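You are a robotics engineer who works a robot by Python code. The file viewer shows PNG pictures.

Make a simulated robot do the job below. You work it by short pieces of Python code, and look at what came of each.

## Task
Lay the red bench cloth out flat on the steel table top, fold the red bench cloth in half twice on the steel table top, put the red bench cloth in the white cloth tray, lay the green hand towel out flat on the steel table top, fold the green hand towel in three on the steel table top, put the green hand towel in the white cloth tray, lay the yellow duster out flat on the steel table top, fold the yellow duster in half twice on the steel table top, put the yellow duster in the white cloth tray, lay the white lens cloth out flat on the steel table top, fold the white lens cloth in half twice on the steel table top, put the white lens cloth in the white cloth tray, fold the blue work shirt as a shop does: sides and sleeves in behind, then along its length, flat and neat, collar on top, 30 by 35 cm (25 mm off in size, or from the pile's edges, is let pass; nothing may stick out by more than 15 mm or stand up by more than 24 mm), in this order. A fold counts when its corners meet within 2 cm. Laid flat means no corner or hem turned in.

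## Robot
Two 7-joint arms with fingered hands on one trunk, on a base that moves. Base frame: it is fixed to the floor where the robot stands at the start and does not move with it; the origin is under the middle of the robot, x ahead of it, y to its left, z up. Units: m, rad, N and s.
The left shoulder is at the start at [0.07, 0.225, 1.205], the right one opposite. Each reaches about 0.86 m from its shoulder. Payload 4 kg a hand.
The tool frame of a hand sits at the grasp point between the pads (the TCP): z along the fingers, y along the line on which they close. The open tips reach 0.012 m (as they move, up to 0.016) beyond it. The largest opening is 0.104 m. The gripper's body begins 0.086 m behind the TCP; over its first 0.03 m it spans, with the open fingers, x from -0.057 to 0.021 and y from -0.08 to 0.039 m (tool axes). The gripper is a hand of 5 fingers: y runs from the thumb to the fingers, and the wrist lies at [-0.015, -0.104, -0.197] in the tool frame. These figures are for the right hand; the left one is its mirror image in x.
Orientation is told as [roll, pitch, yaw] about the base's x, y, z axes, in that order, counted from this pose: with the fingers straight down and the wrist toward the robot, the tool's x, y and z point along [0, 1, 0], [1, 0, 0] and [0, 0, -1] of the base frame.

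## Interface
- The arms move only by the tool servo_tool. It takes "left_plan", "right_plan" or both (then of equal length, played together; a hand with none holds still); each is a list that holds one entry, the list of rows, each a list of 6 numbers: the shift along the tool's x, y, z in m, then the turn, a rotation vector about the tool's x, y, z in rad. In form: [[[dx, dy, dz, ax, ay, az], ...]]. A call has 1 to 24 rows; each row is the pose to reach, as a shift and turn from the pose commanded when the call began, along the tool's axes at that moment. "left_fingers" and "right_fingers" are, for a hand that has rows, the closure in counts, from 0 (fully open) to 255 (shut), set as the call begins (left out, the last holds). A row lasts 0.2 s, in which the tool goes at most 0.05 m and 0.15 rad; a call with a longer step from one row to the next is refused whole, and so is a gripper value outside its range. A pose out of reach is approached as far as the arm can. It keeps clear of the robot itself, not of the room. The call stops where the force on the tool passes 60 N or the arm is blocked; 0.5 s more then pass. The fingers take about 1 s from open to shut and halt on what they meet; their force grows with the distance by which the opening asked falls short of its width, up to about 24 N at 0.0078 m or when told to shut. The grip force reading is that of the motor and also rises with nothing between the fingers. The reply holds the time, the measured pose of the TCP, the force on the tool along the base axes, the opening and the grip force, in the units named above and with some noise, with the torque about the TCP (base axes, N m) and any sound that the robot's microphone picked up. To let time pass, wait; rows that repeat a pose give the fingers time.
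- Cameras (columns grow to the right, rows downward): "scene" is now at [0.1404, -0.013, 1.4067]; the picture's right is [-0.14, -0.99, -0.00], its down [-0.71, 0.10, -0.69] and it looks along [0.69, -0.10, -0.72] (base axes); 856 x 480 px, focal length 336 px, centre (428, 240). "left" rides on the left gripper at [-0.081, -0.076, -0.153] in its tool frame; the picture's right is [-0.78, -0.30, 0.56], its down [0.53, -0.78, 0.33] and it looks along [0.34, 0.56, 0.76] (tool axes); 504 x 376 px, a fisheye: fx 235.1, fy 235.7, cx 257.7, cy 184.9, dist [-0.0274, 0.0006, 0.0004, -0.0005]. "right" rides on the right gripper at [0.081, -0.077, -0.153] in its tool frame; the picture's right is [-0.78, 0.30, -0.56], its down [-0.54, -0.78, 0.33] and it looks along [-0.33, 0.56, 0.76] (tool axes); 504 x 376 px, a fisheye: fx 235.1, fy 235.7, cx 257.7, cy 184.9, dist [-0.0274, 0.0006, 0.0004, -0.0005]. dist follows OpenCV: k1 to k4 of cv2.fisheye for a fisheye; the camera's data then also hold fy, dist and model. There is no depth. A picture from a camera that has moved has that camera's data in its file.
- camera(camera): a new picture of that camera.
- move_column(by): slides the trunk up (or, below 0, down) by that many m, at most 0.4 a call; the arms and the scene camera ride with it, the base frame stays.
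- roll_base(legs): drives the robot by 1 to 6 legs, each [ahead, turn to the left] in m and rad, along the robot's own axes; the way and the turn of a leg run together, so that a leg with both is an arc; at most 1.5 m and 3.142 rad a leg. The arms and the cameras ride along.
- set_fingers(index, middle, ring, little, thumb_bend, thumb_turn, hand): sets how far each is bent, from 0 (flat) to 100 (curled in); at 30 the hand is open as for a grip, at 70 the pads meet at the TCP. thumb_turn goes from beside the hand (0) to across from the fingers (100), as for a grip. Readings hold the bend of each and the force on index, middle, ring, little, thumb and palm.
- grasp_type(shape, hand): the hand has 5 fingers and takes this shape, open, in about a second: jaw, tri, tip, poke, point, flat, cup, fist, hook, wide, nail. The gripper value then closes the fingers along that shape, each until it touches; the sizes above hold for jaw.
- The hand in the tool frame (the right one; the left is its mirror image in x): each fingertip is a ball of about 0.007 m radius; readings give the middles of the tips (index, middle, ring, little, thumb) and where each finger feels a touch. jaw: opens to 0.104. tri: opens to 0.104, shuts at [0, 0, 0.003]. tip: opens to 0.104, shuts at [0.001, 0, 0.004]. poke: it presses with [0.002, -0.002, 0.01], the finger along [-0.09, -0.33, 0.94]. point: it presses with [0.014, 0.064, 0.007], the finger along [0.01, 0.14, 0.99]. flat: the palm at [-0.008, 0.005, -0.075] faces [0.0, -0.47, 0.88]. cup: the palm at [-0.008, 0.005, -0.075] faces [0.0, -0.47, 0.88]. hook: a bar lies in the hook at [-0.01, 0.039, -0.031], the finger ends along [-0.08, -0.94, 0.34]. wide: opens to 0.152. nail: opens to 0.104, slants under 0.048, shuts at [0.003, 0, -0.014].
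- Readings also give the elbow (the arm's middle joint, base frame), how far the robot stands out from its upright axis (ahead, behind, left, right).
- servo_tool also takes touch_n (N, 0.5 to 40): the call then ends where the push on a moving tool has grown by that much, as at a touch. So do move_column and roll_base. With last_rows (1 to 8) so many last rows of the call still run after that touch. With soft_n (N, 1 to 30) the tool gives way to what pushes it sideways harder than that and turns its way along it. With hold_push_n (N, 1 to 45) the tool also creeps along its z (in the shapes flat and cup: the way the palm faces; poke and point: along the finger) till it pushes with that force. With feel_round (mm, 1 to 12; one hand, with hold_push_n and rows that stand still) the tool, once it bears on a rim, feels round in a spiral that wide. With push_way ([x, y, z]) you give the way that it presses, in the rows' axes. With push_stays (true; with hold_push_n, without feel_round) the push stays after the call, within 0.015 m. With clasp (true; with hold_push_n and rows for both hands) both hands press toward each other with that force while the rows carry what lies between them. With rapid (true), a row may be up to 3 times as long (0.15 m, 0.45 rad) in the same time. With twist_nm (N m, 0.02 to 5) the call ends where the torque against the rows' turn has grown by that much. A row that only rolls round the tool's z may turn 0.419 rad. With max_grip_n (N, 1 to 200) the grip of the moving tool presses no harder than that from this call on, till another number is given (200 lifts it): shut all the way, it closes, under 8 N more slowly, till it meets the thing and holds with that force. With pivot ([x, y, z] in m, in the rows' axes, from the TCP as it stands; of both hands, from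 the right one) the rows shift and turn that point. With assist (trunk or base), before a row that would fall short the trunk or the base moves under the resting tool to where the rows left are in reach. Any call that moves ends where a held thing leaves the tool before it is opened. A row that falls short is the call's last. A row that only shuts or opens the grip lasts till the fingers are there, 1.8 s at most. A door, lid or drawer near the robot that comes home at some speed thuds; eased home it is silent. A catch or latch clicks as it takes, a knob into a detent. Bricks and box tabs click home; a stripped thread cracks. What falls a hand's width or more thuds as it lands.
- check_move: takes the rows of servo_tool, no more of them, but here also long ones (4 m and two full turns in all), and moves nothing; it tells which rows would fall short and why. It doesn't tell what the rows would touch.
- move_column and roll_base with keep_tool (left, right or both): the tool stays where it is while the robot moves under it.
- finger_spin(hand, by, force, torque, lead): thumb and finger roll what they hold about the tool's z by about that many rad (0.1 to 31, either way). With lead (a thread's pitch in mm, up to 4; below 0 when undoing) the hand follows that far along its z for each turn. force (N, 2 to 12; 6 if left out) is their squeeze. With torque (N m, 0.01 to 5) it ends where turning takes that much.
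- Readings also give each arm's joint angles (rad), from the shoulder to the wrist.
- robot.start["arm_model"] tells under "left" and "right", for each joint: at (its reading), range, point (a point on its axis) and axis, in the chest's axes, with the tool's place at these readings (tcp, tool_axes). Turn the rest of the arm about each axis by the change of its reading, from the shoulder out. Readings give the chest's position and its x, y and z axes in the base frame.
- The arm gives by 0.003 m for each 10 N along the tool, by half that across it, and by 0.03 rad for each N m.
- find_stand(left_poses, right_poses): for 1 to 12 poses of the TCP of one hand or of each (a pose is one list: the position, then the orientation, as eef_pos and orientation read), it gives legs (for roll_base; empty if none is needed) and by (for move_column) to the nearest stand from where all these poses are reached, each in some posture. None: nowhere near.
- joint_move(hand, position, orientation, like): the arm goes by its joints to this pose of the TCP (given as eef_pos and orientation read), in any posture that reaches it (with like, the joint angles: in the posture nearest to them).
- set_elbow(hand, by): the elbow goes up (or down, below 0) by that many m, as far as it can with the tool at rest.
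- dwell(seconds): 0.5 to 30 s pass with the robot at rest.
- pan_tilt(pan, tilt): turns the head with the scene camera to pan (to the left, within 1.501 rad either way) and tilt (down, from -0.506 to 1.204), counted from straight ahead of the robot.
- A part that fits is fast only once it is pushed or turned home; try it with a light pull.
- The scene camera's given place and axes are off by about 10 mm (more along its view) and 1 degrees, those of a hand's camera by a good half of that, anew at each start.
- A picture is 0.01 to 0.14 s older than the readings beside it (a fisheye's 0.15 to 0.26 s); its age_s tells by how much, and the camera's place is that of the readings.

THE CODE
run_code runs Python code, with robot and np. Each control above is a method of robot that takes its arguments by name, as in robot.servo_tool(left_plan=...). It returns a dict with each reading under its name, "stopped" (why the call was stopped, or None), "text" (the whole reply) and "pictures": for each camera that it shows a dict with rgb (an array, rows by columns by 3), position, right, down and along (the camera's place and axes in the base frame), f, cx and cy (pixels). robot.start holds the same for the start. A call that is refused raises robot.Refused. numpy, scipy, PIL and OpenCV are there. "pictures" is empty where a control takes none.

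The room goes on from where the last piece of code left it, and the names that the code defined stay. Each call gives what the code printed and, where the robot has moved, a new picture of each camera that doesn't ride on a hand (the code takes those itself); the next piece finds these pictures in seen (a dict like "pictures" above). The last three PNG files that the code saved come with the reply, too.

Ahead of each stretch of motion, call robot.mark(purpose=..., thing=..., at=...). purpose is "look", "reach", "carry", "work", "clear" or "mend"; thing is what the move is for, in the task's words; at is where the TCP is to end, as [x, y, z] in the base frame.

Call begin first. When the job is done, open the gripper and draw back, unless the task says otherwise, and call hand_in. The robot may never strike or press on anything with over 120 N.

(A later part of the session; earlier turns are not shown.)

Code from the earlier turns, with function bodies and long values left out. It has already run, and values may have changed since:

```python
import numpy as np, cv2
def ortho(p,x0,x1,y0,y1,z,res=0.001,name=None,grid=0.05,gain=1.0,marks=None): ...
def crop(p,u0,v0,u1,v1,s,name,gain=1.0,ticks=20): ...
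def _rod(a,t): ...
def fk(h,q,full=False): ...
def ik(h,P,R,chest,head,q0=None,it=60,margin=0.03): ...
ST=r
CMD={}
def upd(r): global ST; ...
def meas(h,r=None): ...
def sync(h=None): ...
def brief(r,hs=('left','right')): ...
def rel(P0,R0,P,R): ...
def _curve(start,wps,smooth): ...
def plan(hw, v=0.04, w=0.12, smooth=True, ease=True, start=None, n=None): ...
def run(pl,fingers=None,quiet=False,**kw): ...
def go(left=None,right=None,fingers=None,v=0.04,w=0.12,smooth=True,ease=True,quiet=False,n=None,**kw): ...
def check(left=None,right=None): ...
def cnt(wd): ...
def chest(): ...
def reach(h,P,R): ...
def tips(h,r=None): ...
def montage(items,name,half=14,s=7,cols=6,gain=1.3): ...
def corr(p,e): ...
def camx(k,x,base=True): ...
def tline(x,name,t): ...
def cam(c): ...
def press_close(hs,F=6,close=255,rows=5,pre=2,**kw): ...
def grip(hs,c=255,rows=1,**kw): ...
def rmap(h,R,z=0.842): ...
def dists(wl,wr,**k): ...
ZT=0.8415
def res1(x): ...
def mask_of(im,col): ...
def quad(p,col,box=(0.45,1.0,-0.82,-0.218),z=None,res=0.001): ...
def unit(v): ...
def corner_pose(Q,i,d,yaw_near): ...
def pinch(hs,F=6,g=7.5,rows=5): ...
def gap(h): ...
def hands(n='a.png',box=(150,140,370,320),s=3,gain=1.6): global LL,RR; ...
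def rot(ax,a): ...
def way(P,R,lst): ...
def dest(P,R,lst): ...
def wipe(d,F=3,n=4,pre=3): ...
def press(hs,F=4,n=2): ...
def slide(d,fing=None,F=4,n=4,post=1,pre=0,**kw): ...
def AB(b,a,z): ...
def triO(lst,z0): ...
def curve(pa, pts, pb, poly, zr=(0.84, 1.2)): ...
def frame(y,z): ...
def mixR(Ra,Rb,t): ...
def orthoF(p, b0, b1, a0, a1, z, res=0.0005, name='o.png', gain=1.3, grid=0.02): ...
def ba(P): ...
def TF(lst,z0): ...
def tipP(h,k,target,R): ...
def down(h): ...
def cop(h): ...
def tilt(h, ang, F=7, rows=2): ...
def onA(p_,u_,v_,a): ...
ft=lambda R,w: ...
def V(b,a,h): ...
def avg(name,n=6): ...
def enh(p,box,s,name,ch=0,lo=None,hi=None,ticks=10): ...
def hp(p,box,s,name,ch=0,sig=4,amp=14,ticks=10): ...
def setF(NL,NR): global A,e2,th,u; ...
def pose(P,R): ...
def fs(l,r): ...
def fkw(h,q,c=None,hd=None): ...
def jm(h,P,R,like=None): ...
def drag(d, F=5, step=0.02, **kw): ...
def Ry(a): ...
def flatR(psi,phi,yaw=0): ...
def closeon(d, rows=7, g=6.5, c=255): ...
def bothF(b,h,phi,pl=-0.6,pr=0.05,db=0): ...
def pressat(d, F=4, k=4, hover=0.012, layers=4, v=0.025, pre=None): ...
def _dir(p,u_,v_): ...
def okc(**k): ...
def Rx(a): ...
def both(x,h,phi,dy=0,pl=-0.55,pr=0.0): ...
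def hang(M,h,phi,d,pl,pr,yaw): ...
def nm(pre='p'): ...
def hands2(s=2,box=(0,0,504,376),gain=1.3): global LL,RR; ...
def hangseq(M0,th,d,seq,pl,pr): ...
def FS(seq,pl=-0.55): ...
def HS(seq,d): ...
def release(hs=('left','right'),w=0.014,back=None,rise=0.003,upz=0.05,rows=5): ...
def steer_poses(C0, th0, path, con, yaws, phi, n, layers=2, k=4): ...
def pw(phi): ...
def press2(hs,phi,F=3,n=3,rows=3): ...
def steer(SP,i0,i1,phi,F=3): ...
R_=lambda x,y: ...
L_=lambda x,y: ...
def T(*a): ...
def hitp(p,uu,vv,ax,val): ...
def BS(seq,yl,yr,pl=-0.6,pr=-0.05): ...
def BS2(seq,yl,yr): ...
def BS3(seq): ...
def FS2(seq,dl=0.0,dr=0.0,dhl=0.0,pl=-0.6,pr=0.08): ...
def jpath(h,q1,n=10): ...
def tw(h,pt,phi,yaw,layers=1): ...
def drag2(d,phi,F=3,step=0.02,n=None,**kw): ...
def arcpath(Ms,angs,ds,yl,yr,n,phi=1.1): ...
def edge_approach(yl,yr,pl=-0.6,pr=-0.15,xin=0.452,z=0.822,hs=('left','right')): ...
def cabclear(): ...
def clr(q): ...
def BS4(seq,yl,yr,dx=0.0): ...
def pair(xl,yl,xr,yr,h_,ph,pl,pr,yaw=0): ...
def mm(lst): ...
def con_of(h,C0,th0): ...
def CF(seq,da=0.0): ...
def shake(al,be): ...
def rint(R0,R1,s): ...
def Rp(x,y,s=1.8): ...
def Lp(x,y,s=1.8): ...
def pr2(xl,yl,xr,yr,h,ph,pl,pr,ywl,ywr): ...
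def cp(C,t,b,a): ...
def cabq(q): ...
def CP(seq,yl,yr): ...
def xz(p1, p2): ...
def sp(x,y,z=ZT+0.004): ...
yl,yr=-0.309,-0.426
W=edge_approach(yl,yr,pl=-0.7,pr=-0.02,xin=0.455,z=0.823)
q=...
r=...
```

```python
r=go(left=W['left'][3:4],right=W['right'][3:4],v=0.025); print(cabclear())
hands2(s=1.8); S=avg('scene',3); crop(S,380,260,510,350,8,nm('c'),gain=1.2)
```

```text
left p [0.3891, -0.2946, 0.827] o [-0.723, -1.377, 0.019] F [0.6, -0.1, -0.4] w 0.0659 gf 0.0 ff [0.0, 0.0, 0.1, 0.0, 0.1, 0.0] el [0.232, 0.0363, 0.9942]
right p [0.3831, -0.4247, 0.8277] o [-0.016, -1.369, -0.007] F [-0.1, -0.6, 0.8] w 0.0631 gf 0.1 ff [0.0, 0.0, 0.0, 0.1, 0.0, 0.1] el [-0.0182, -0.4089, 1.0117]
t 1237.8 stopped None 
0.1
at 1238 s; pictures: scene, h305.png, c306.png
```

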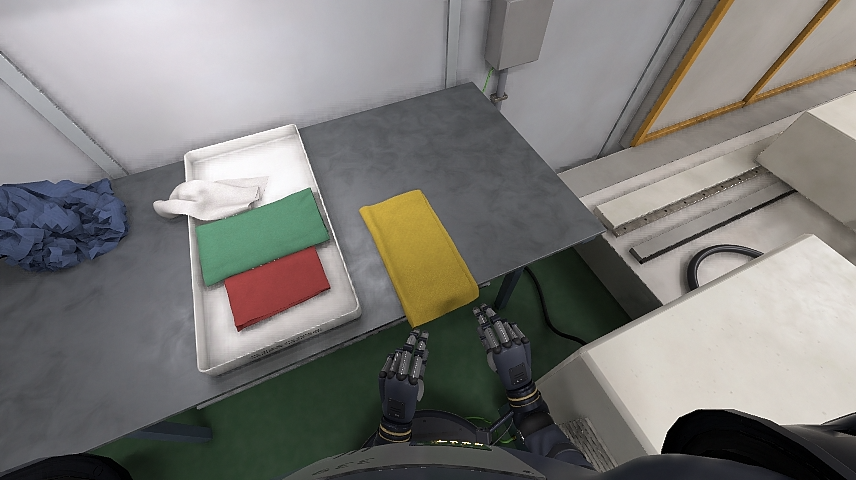

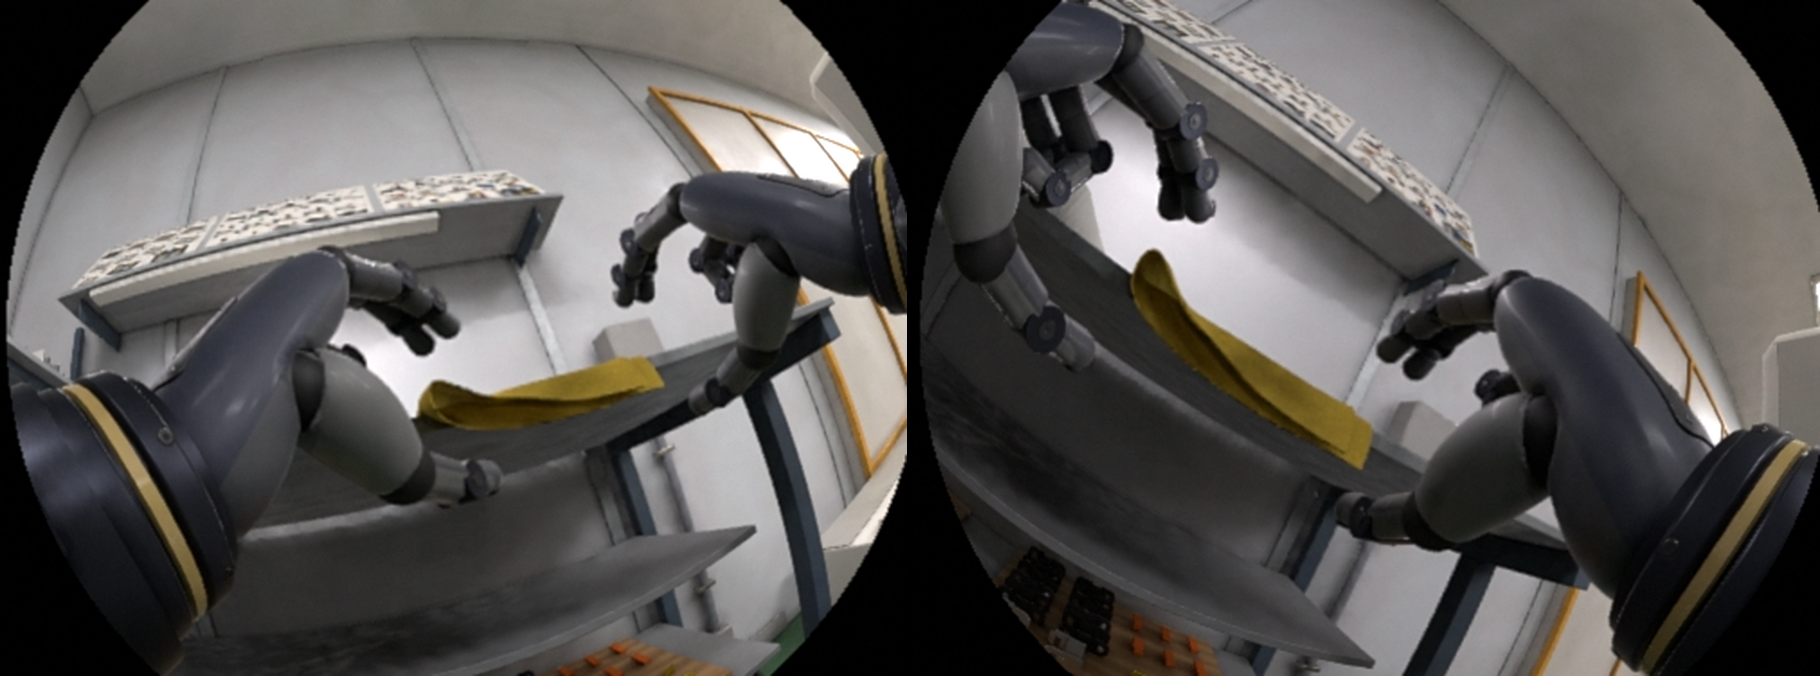

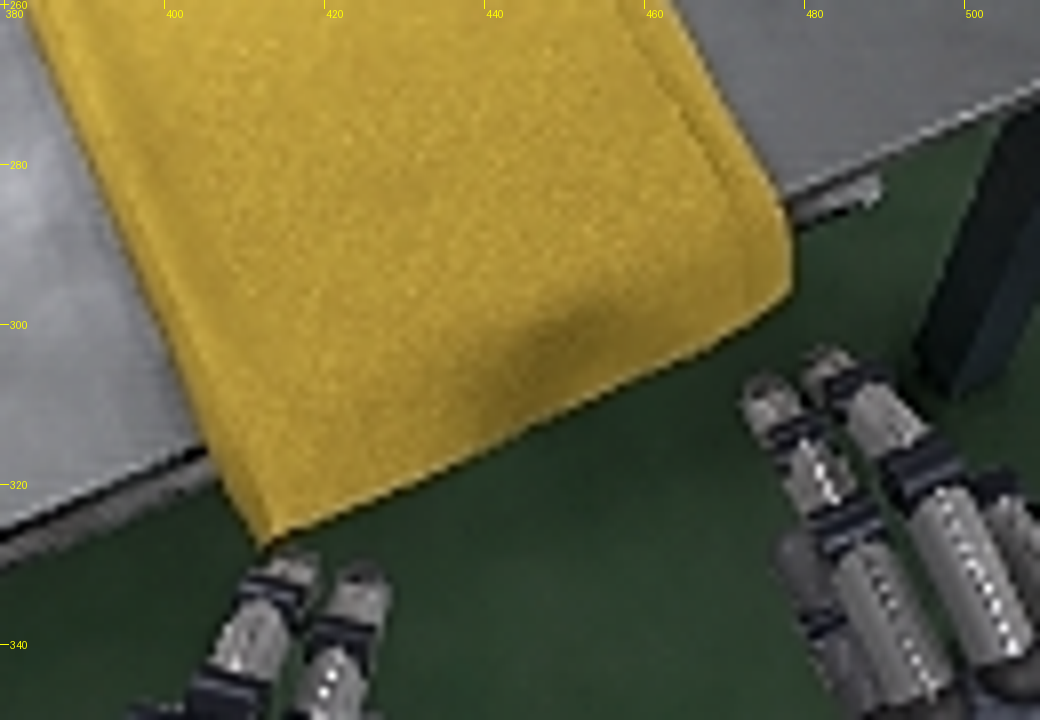

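```python
Rl=flatR(-0.7,0.2); Rr=flatR(-0.02,0.2)
r=go(left=[(np.array([0.446,yl,0.835]),Rl)],right=[(np.array([0.454,yr,0.823]),Rr)],v=0.025,quiet=True); print(cabclear())
r=go(left=[(np.array([0.443,yl,0.84]),Rl),(np.array([0.440,yl,0.845]),Rl)],right=[(np.array([0.447,yr,0.832]),Rr),(np.array([0.439,yr,0.843]),Rr)],fingers={'left':cnt(0.028),'right':cnt(0.028)},n=4); print(cabclear())
r=closeon({'left':[[0.440,yl,0.851]],'right':[[0.437,yr,0.850]]},rows=8,g=6.5); print(cabclear())
hands2(s=1.8,gain=1.6)
```

```text
0.1
left p [0.4397, -0.3122, 0.8468] o [-0.717, -1.378, 0.011] F [0.9, -0.4, 0.4] w 0.0286 gf 0.0 ff [0.0, 0.0, 0.1, 0.0, 0.0, 0.0] el [0.2694, 0.0384, 0.9973]
right p [0.439, -0.4246, 0.8434] o [-0.02, -1.367, -0.004] F [0.3, 0.0, 0.0] w 0.0277 gf 0.0 ff [0.0, 0.1, 0.1, 0.0, 0.1, 0.1] el [0.0072, -0.4079, 1.0041]
t 1240.5 stopped None 
0.1
left p [0.4397, -0.31, 0.8506] o [-0.716, -1.376, 0.013] F [0.2, -1.0, -0.1] w 0.0 gf 6.6 ff [0.0, 0.1, 0.0, 0.0, 0.1, 0.0] el [0.2729, 0.0453, 0.9968]
right p [0.437, -0.4249, 0.8512] o [-0.018, -1.366, -0.008] F [0.6, 0.4, 0.9] w 0.0 gf 6.4 ff [0.0, 0.1, 0.0, 0.1, 0.0, 0.1] el [0.0, -0.4089, 1.0038]
t 1242.7 stopped None 
left gap [0.0163, 0.0181]
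right gap [0.0165, 0.0155]
0.1
at 1243 s; pictures: scene, h307.png
```

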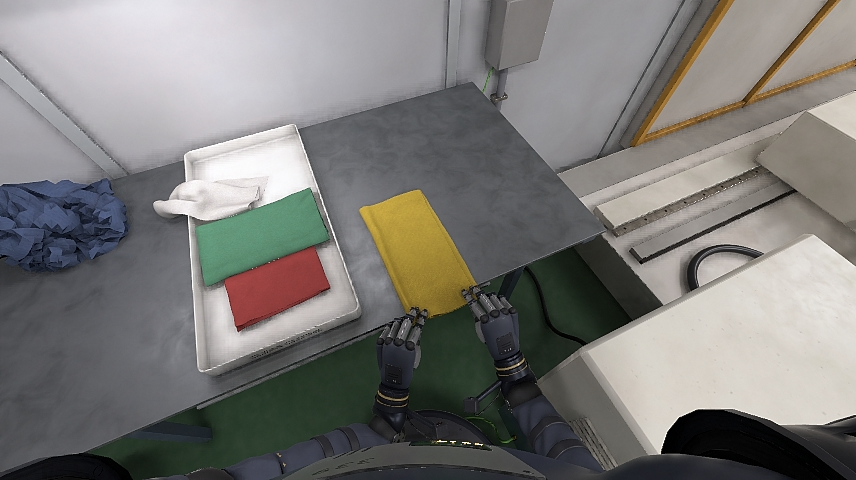

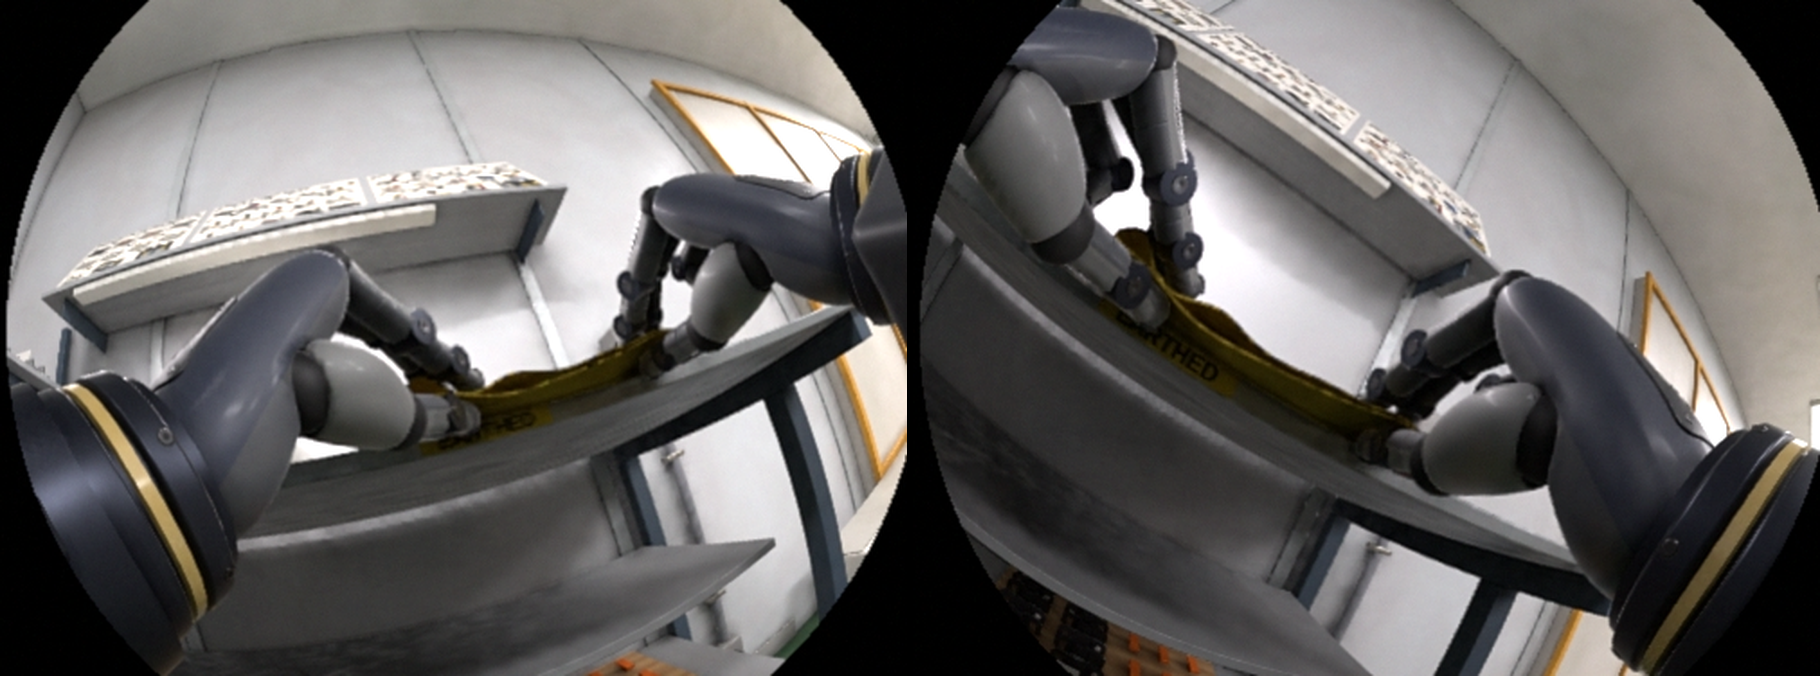

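```python
robot.mark(purpose='work',thing='yellow duster',at=[0.72,-0.367,0.875])
seqC=[(0.452,0.06,0.4,-0.68,-0.02),(0.49,0.112,0.75,-0.65,0.05),(0.56,0.138,1.1,-0.62,0.12),(0.64,0.115,1.45,-0.6,0.18),(0.685,0.065,1.65,-0.6,0.2)]
WL,WR=CP(seqC,yl,yr+0.001)
print(okc(left=WL,right=WR))
r=go(left=WL[:3],right=WR[:3],v=0.025); print(cabclear())
S=avg('scene',2); ortho(S,0.42,0.87,-0.60,-0.15,ZT+0.004,res=0.0005,name=nm('o')); hands2(s=1.8)
```

```text
True
left p [0.5595, -0.3114, 0.9808] o [-0.619, -0.474, -0.005] F [0.4, 0.8, 0.0] w 0.0 gf 6.5 ff [0.1, 0.1, 0.1, 0.0, 0.1, 0.0] el [0.2993, 0.1032, 1.0093]
right p [0.559, -0.4231, 0.9808] o [0.12, -0.473, 0.003] F [0.4, 0.9, 1.3] w 0.0 gf 6.6 ff [0.0, 0.0, 0.1, 0.0, 0.1, 0.1] el [0.0871, -0.5244, 1.016]
t 1245.4 stopped None 
0.134
at 1246 s; pictures: scene, o308.png, h309.png
```

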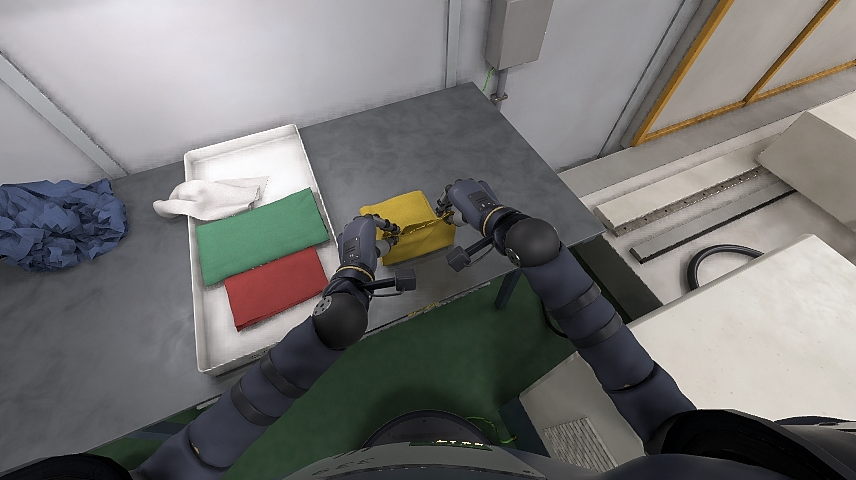

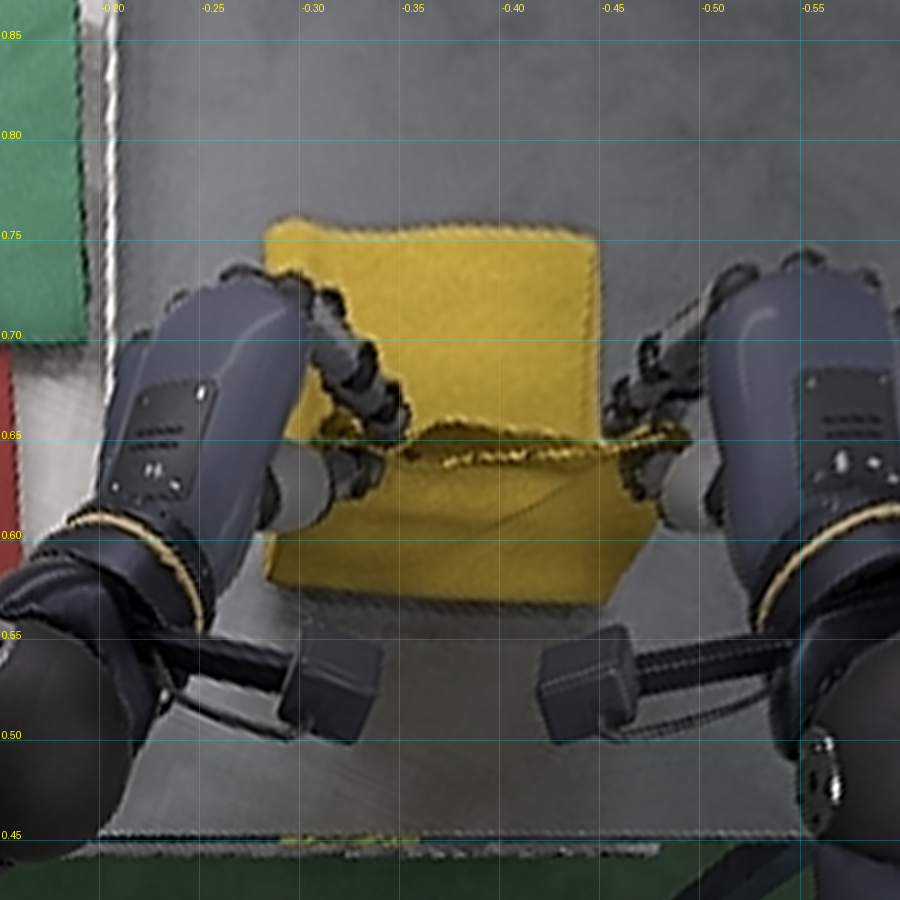

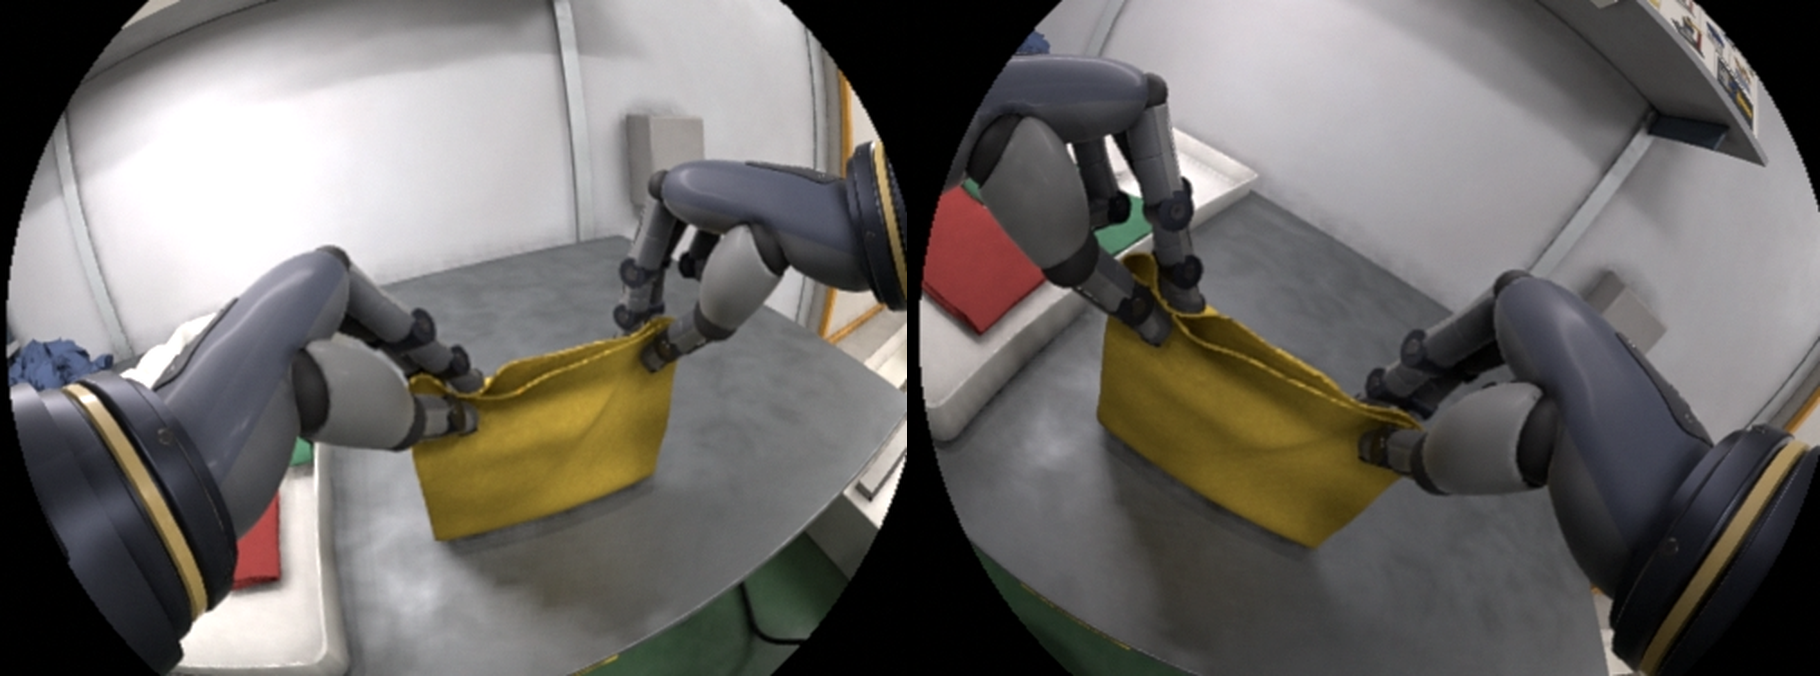

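```python
seqC=[(0.60,0.148,1.25,-0.6,0.15),(0.66,0.118,1.5,-0.6,0.18),(0.70,0.06,1.68,-0.6,0.2)]
WL,WR=CP(seqC,yl+0.002,yr+0.003)
r=go(left=WL,right=WR,v=0.022)
S=avg('scene',3); ortho(S,0.52,0.82,-0.52,-0.22,ZT+0.005,res=0.0003,name=nm('o')); hands2(s=1.8)
```

```text
left p [0.6995, -0.308, 0.9018] o [-0.599, 0.106, -0.001] F [0.1, -0.3, -1.0] w 0.0 gf 6.7 ff [0.0, 0.0, 0.1, 0.0, 0.0, 0.0] el [0.4217, 0.0584, 1.0499]
right p [0.7021, -0.4205, 0.9027] o [0.199, 0.107, -0.001] F [0.1, 1.5, -0.2] w 0.0 gf 6.7 ff [0.0, 0.0, 0.0, 0.1, 0.0, 0.0] el [0.3095, -0.5054, 1.1038]
t 1248.3 stopped None
at 1248 s; pictures: scene, o310.png, h311.png
```

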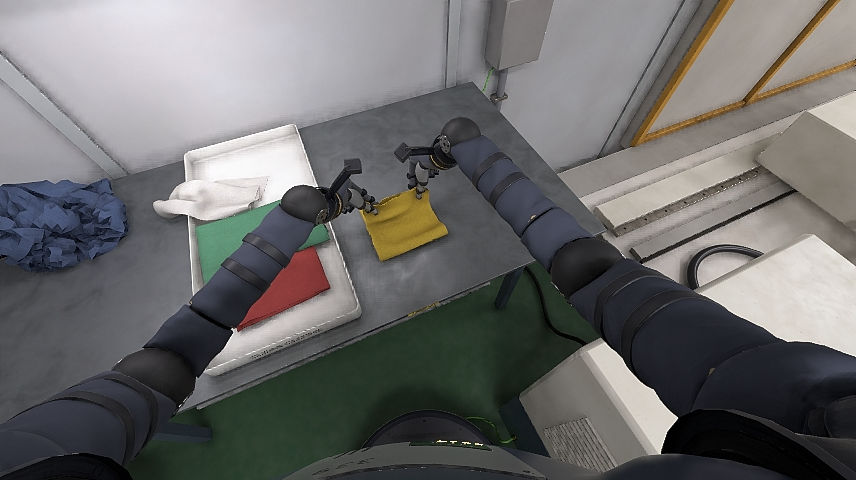

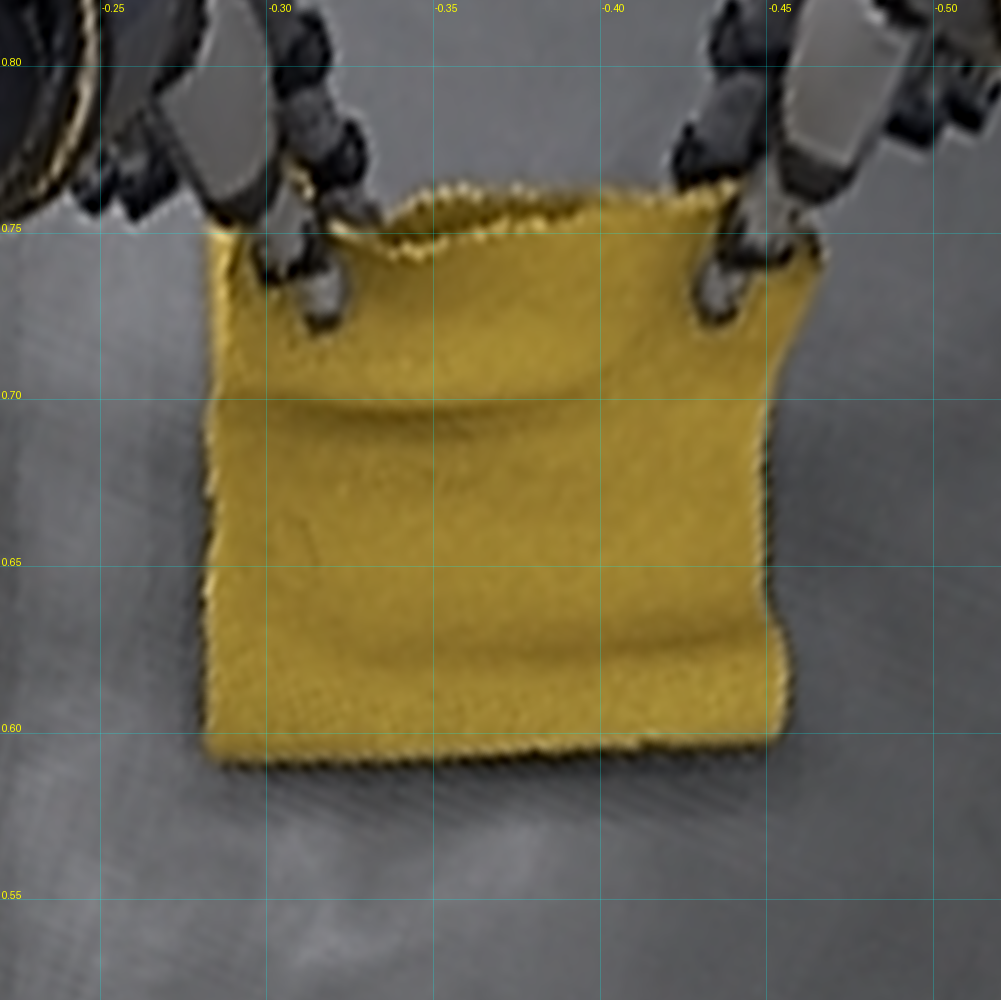

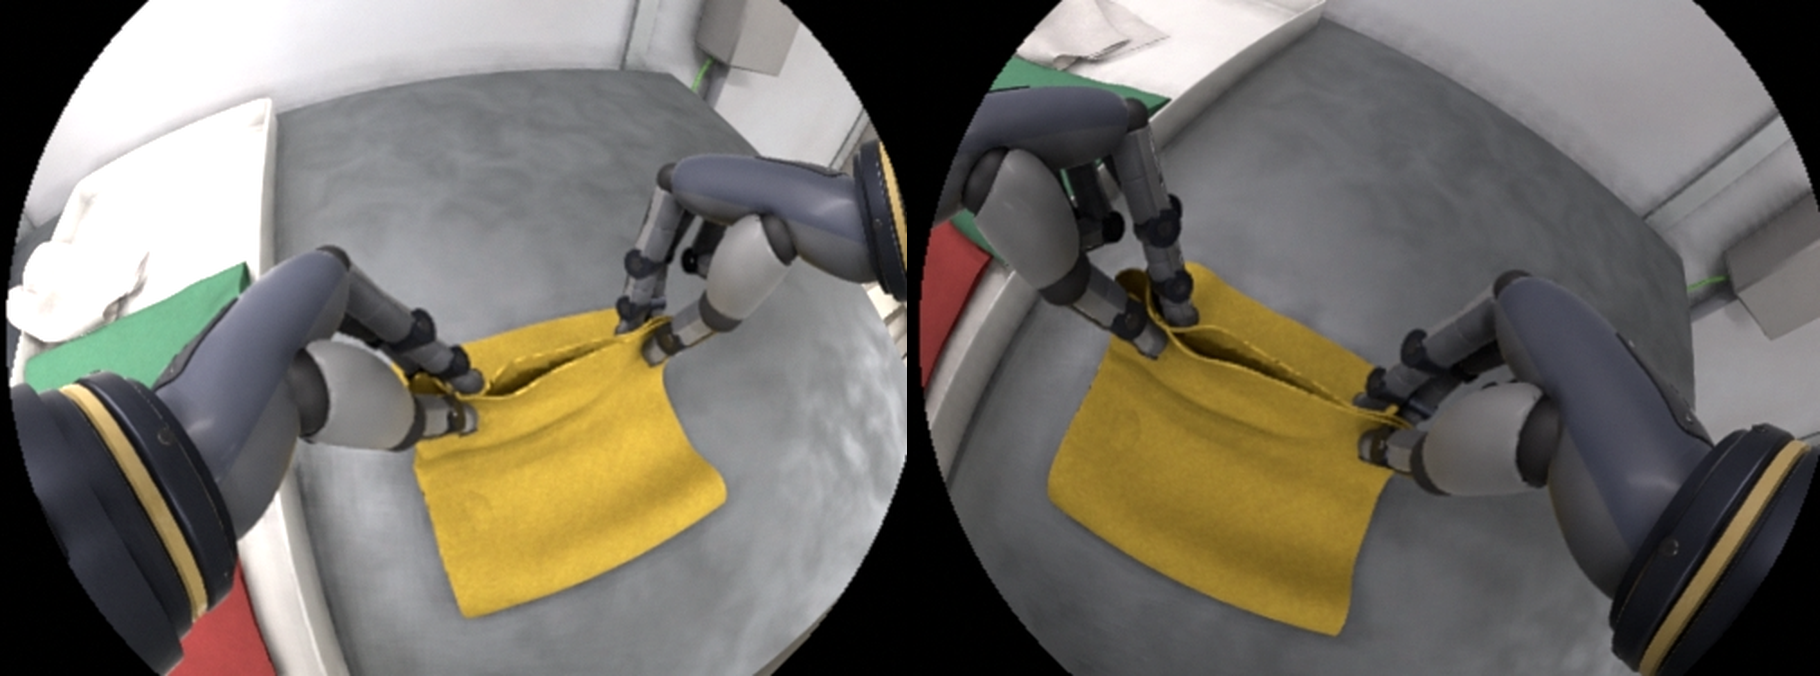

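```python
WL=[(np.array([0.727,yl+0.002,ZT+0.033]),flatR(-0.6,1.75))]; WR=[(np.array([0.723,yr+0.002,ZT+0.029]),flatR(0.2,1.75))]
print(okc(left=WL,right=WR))
r=go(left=WL,right=WR,v=0.012)
S=avg('scene',3); ortho(S,0.52,0.82,-0.52,-0.22,ZT+0.005,res=0.0003,name=nm('o')); hands2(s=1.8)
```

```text
True
left p [0.7261, -0.309, 0.875] o [-0.594, 0.176, -0.001] F [0.3, -1.3, 0.0] w 0.0 gf 6.2 ff [0.0, 0.0, 0.1, 0.1, 0.1, 0.1] el [0.4345, 0.0416, 1.0599]
right p [0.7235, -0.4229, 0.8715] o [0.203, 0.176, 0.003] F [-0.5, 0.7, 1.1] w 0.0 gf 7.0 ff [0.0, 0.0, 0.1, 0.1, 0.0, 0.1] el [0.35, -0.4783, 1.1433]
t 1249.9 stopped None
at 1250 s; pictures: scene, o312.png, h313.png
```

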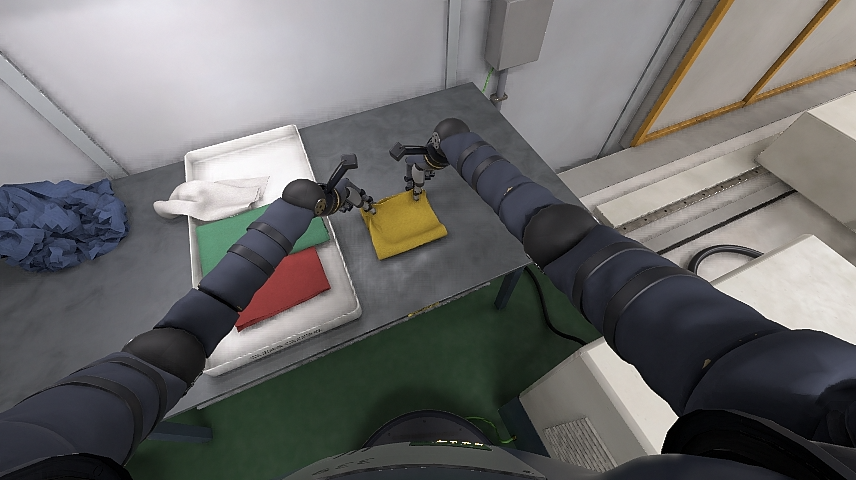

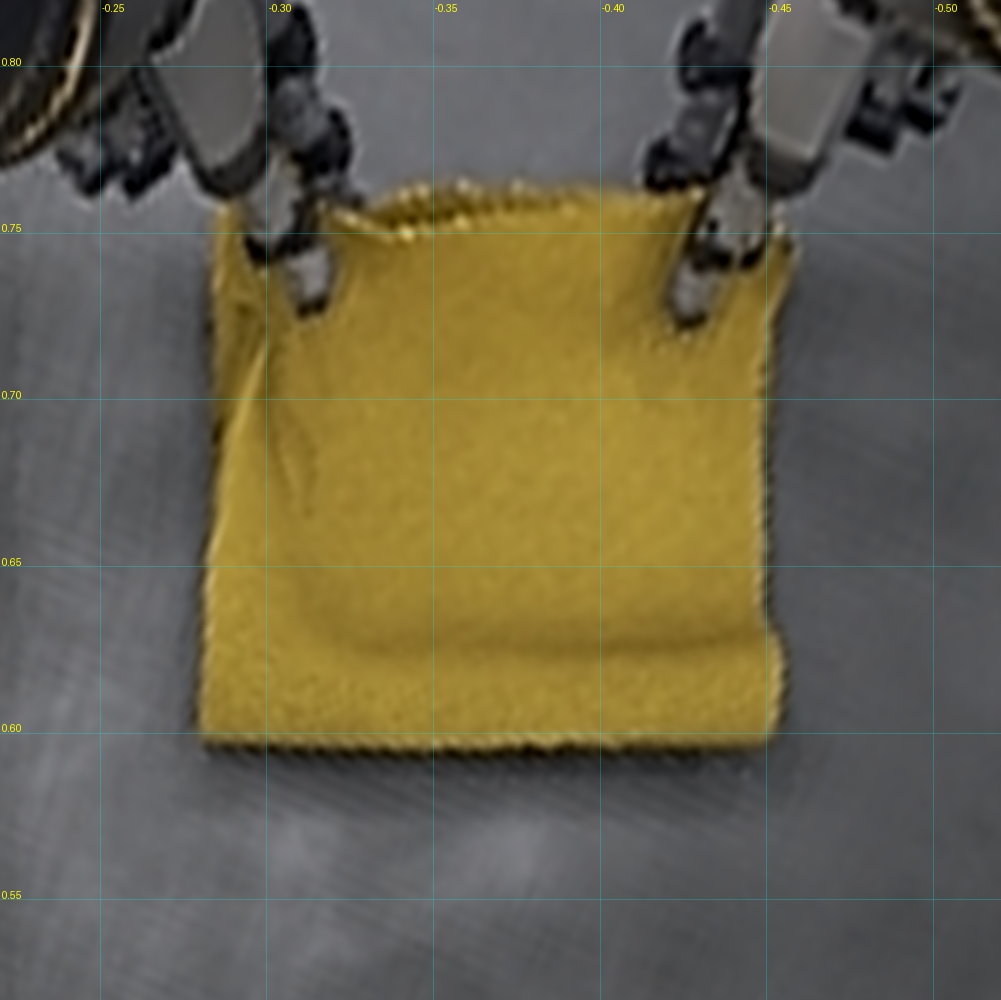

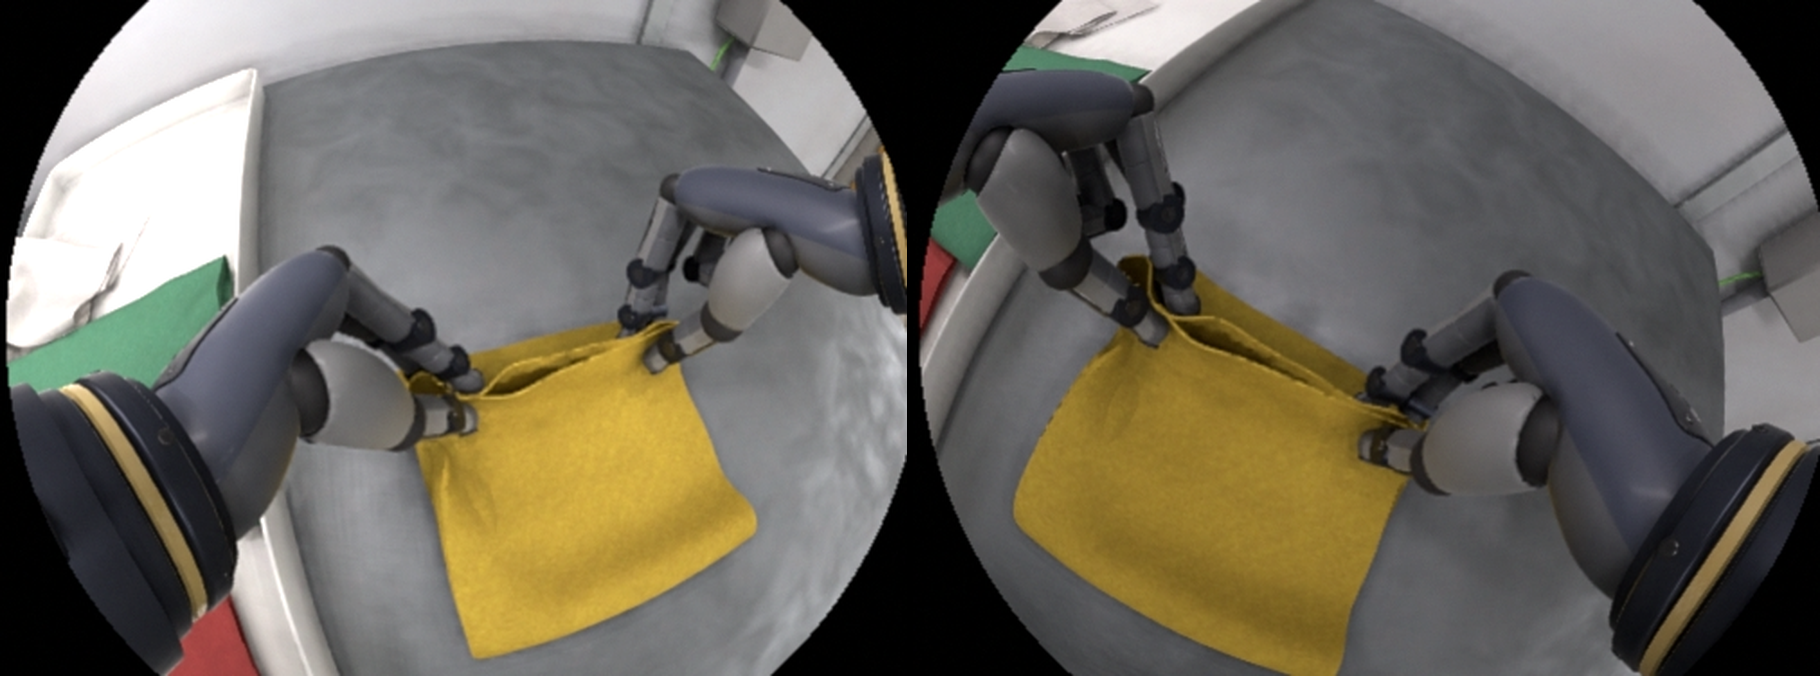

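```python
robot.mark(purpose='clear',thing='yellow duster',at=[0.75,-0.367,0.93])
release(w=0.026,rise=0.002)
PL,RL=CMD['left']; PR,RR_=CMD['right']
r=go(left=[(PL+np.array([0.025,0,0.002]),flatR(-0.6,1.7)),(PL+np.array([0.042,0.003,0.02]),flatR(-0.58,1.58)),(PL+np.array([0.03,0.015,0.06]),flatR(-0.45,1.42))],
     right=[(PR+np.array([0.025,0,0.002]),flatR(0.2,1.68)),(PR+np.array([0.042,-0.003,0.02]),flatR(0.2,1.56)),(PR+np.array([0.03,-0.015,0.06]),flatR(0.2,1.42))],v=0.02)
S=avg('scene',3); ortho(S,0.52,0.82,-0.52,-0.22,ZT+0.005,res=0.0003,name=nm('o')); hands2(s=1.8)
```

```text
[[0.0426, 0.042], [0.0424, 0.0414]]
left p [0.7559, -0.2928, 0.9387] o [-0.454, -0.149, 0.003] F [0.1, 1.4, 0.2] w 0.0274 gf 0.0 ff [0.1, 0.1, 0.1, 0.0, 0.1, 0.1] el [0.4389, 0.0559, 1.0602]
right p [0.754, -0.4377, 0.9335] o [0.194, -0.146, 0.001] F [0.3, 0.4, -0.7] w 0.0257 gf 0.1 ff [0.0, 0.0, 0.0, 0.0, 0.1, 0.0] el [0.3166, -0.553, 1.138]
t 1253.9 stopped None
at 1254 s; pictures: scene, o314.png, h315.png
```

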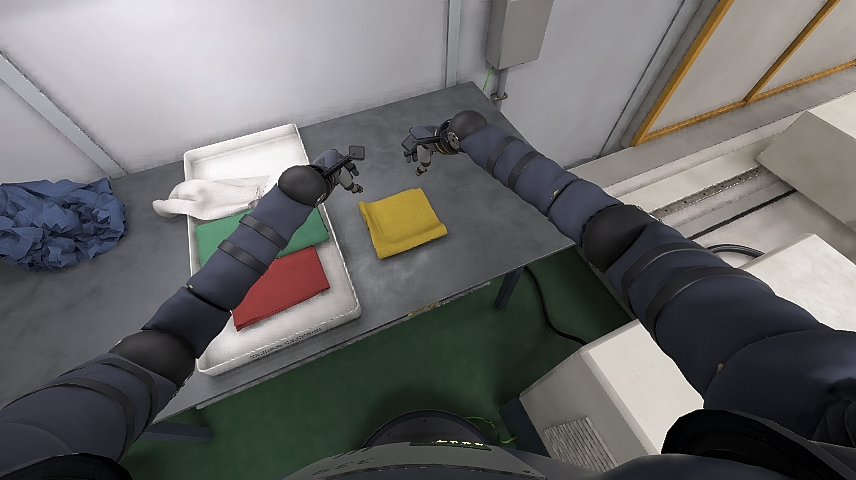

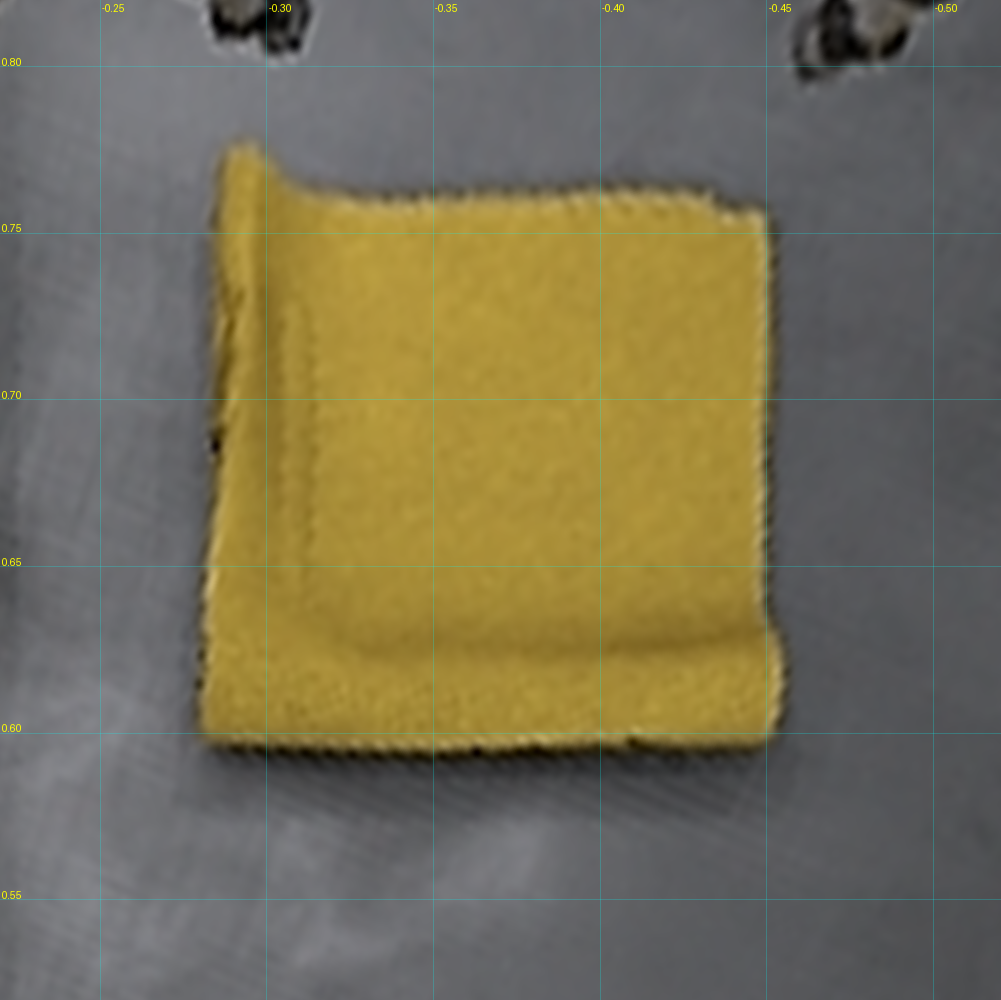

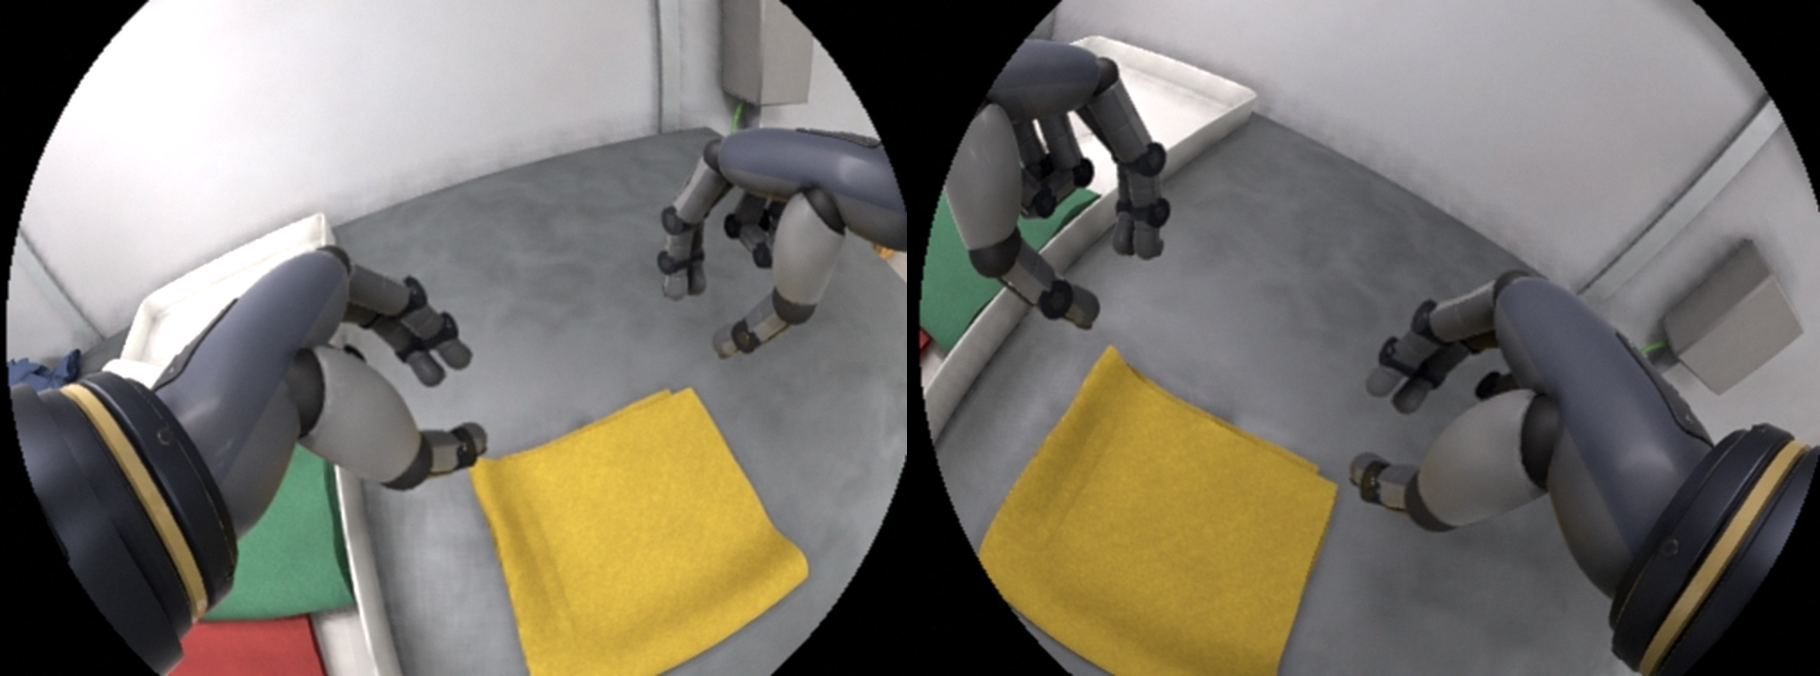

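```python
LL=avg('left',4); RR=avg('right',4); S=avg('scene',4)
crop(LL,340,195,420,255,12,nm('c'),gain=1.2); crop(RR,190,240,250,290,14,nm('c'),gain=1.7)
T(Lp(692,388),Rp(1337,487)); T(Lp(668,389),Rp(1318,466)); T(Lp(476,459),Rp(1112,346)); T(Rp(1112,346),sp(0.777,-0.293,ZT+0.005))
```

```text
[ 0.751  -0.4507  0.8465] [0.0, 0.0]
[ 0.7606 -0.4357  0.8426] [0.0002, 0.0002]
[ 0.7536 -0.2925  0.8709] [0.0007, 0.0007]
[ 0.7556 -0.2912  0.8699] [0.0009, 0.0009]
at 1254 s; pictures: c316.png, c317.png
```

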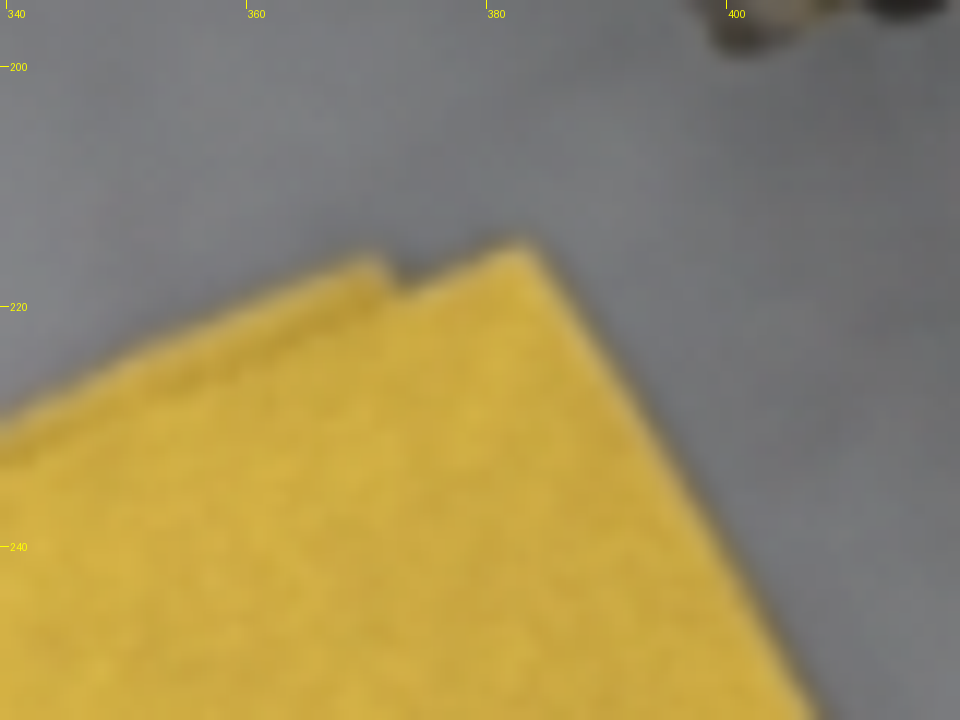

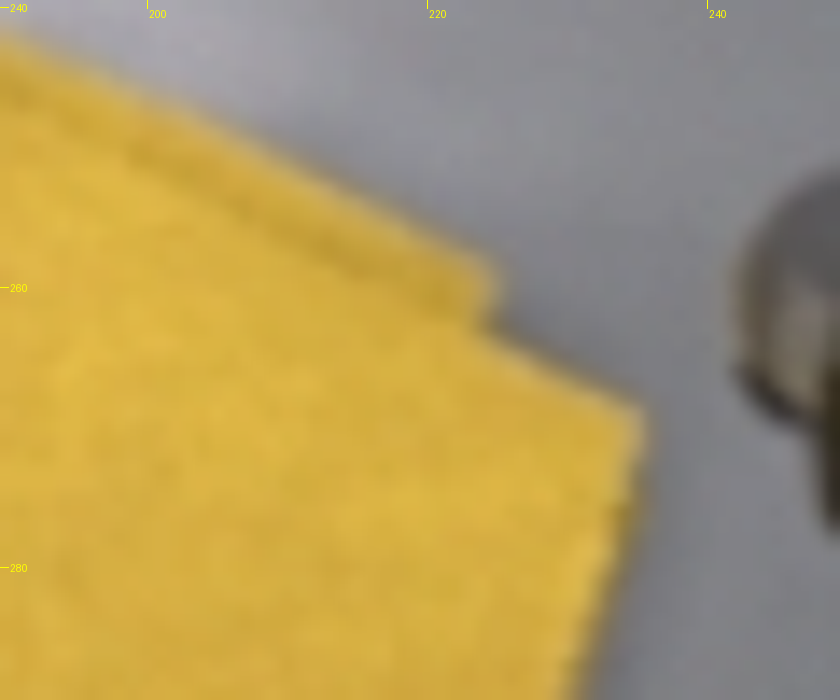

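```python
ortho(S,0.45,1.17,-0.26,0.26,0.85,res=0.0006,name=nm('o'),gain=0.95)
```

```text
at 1254 s; pictures: o318.png
```

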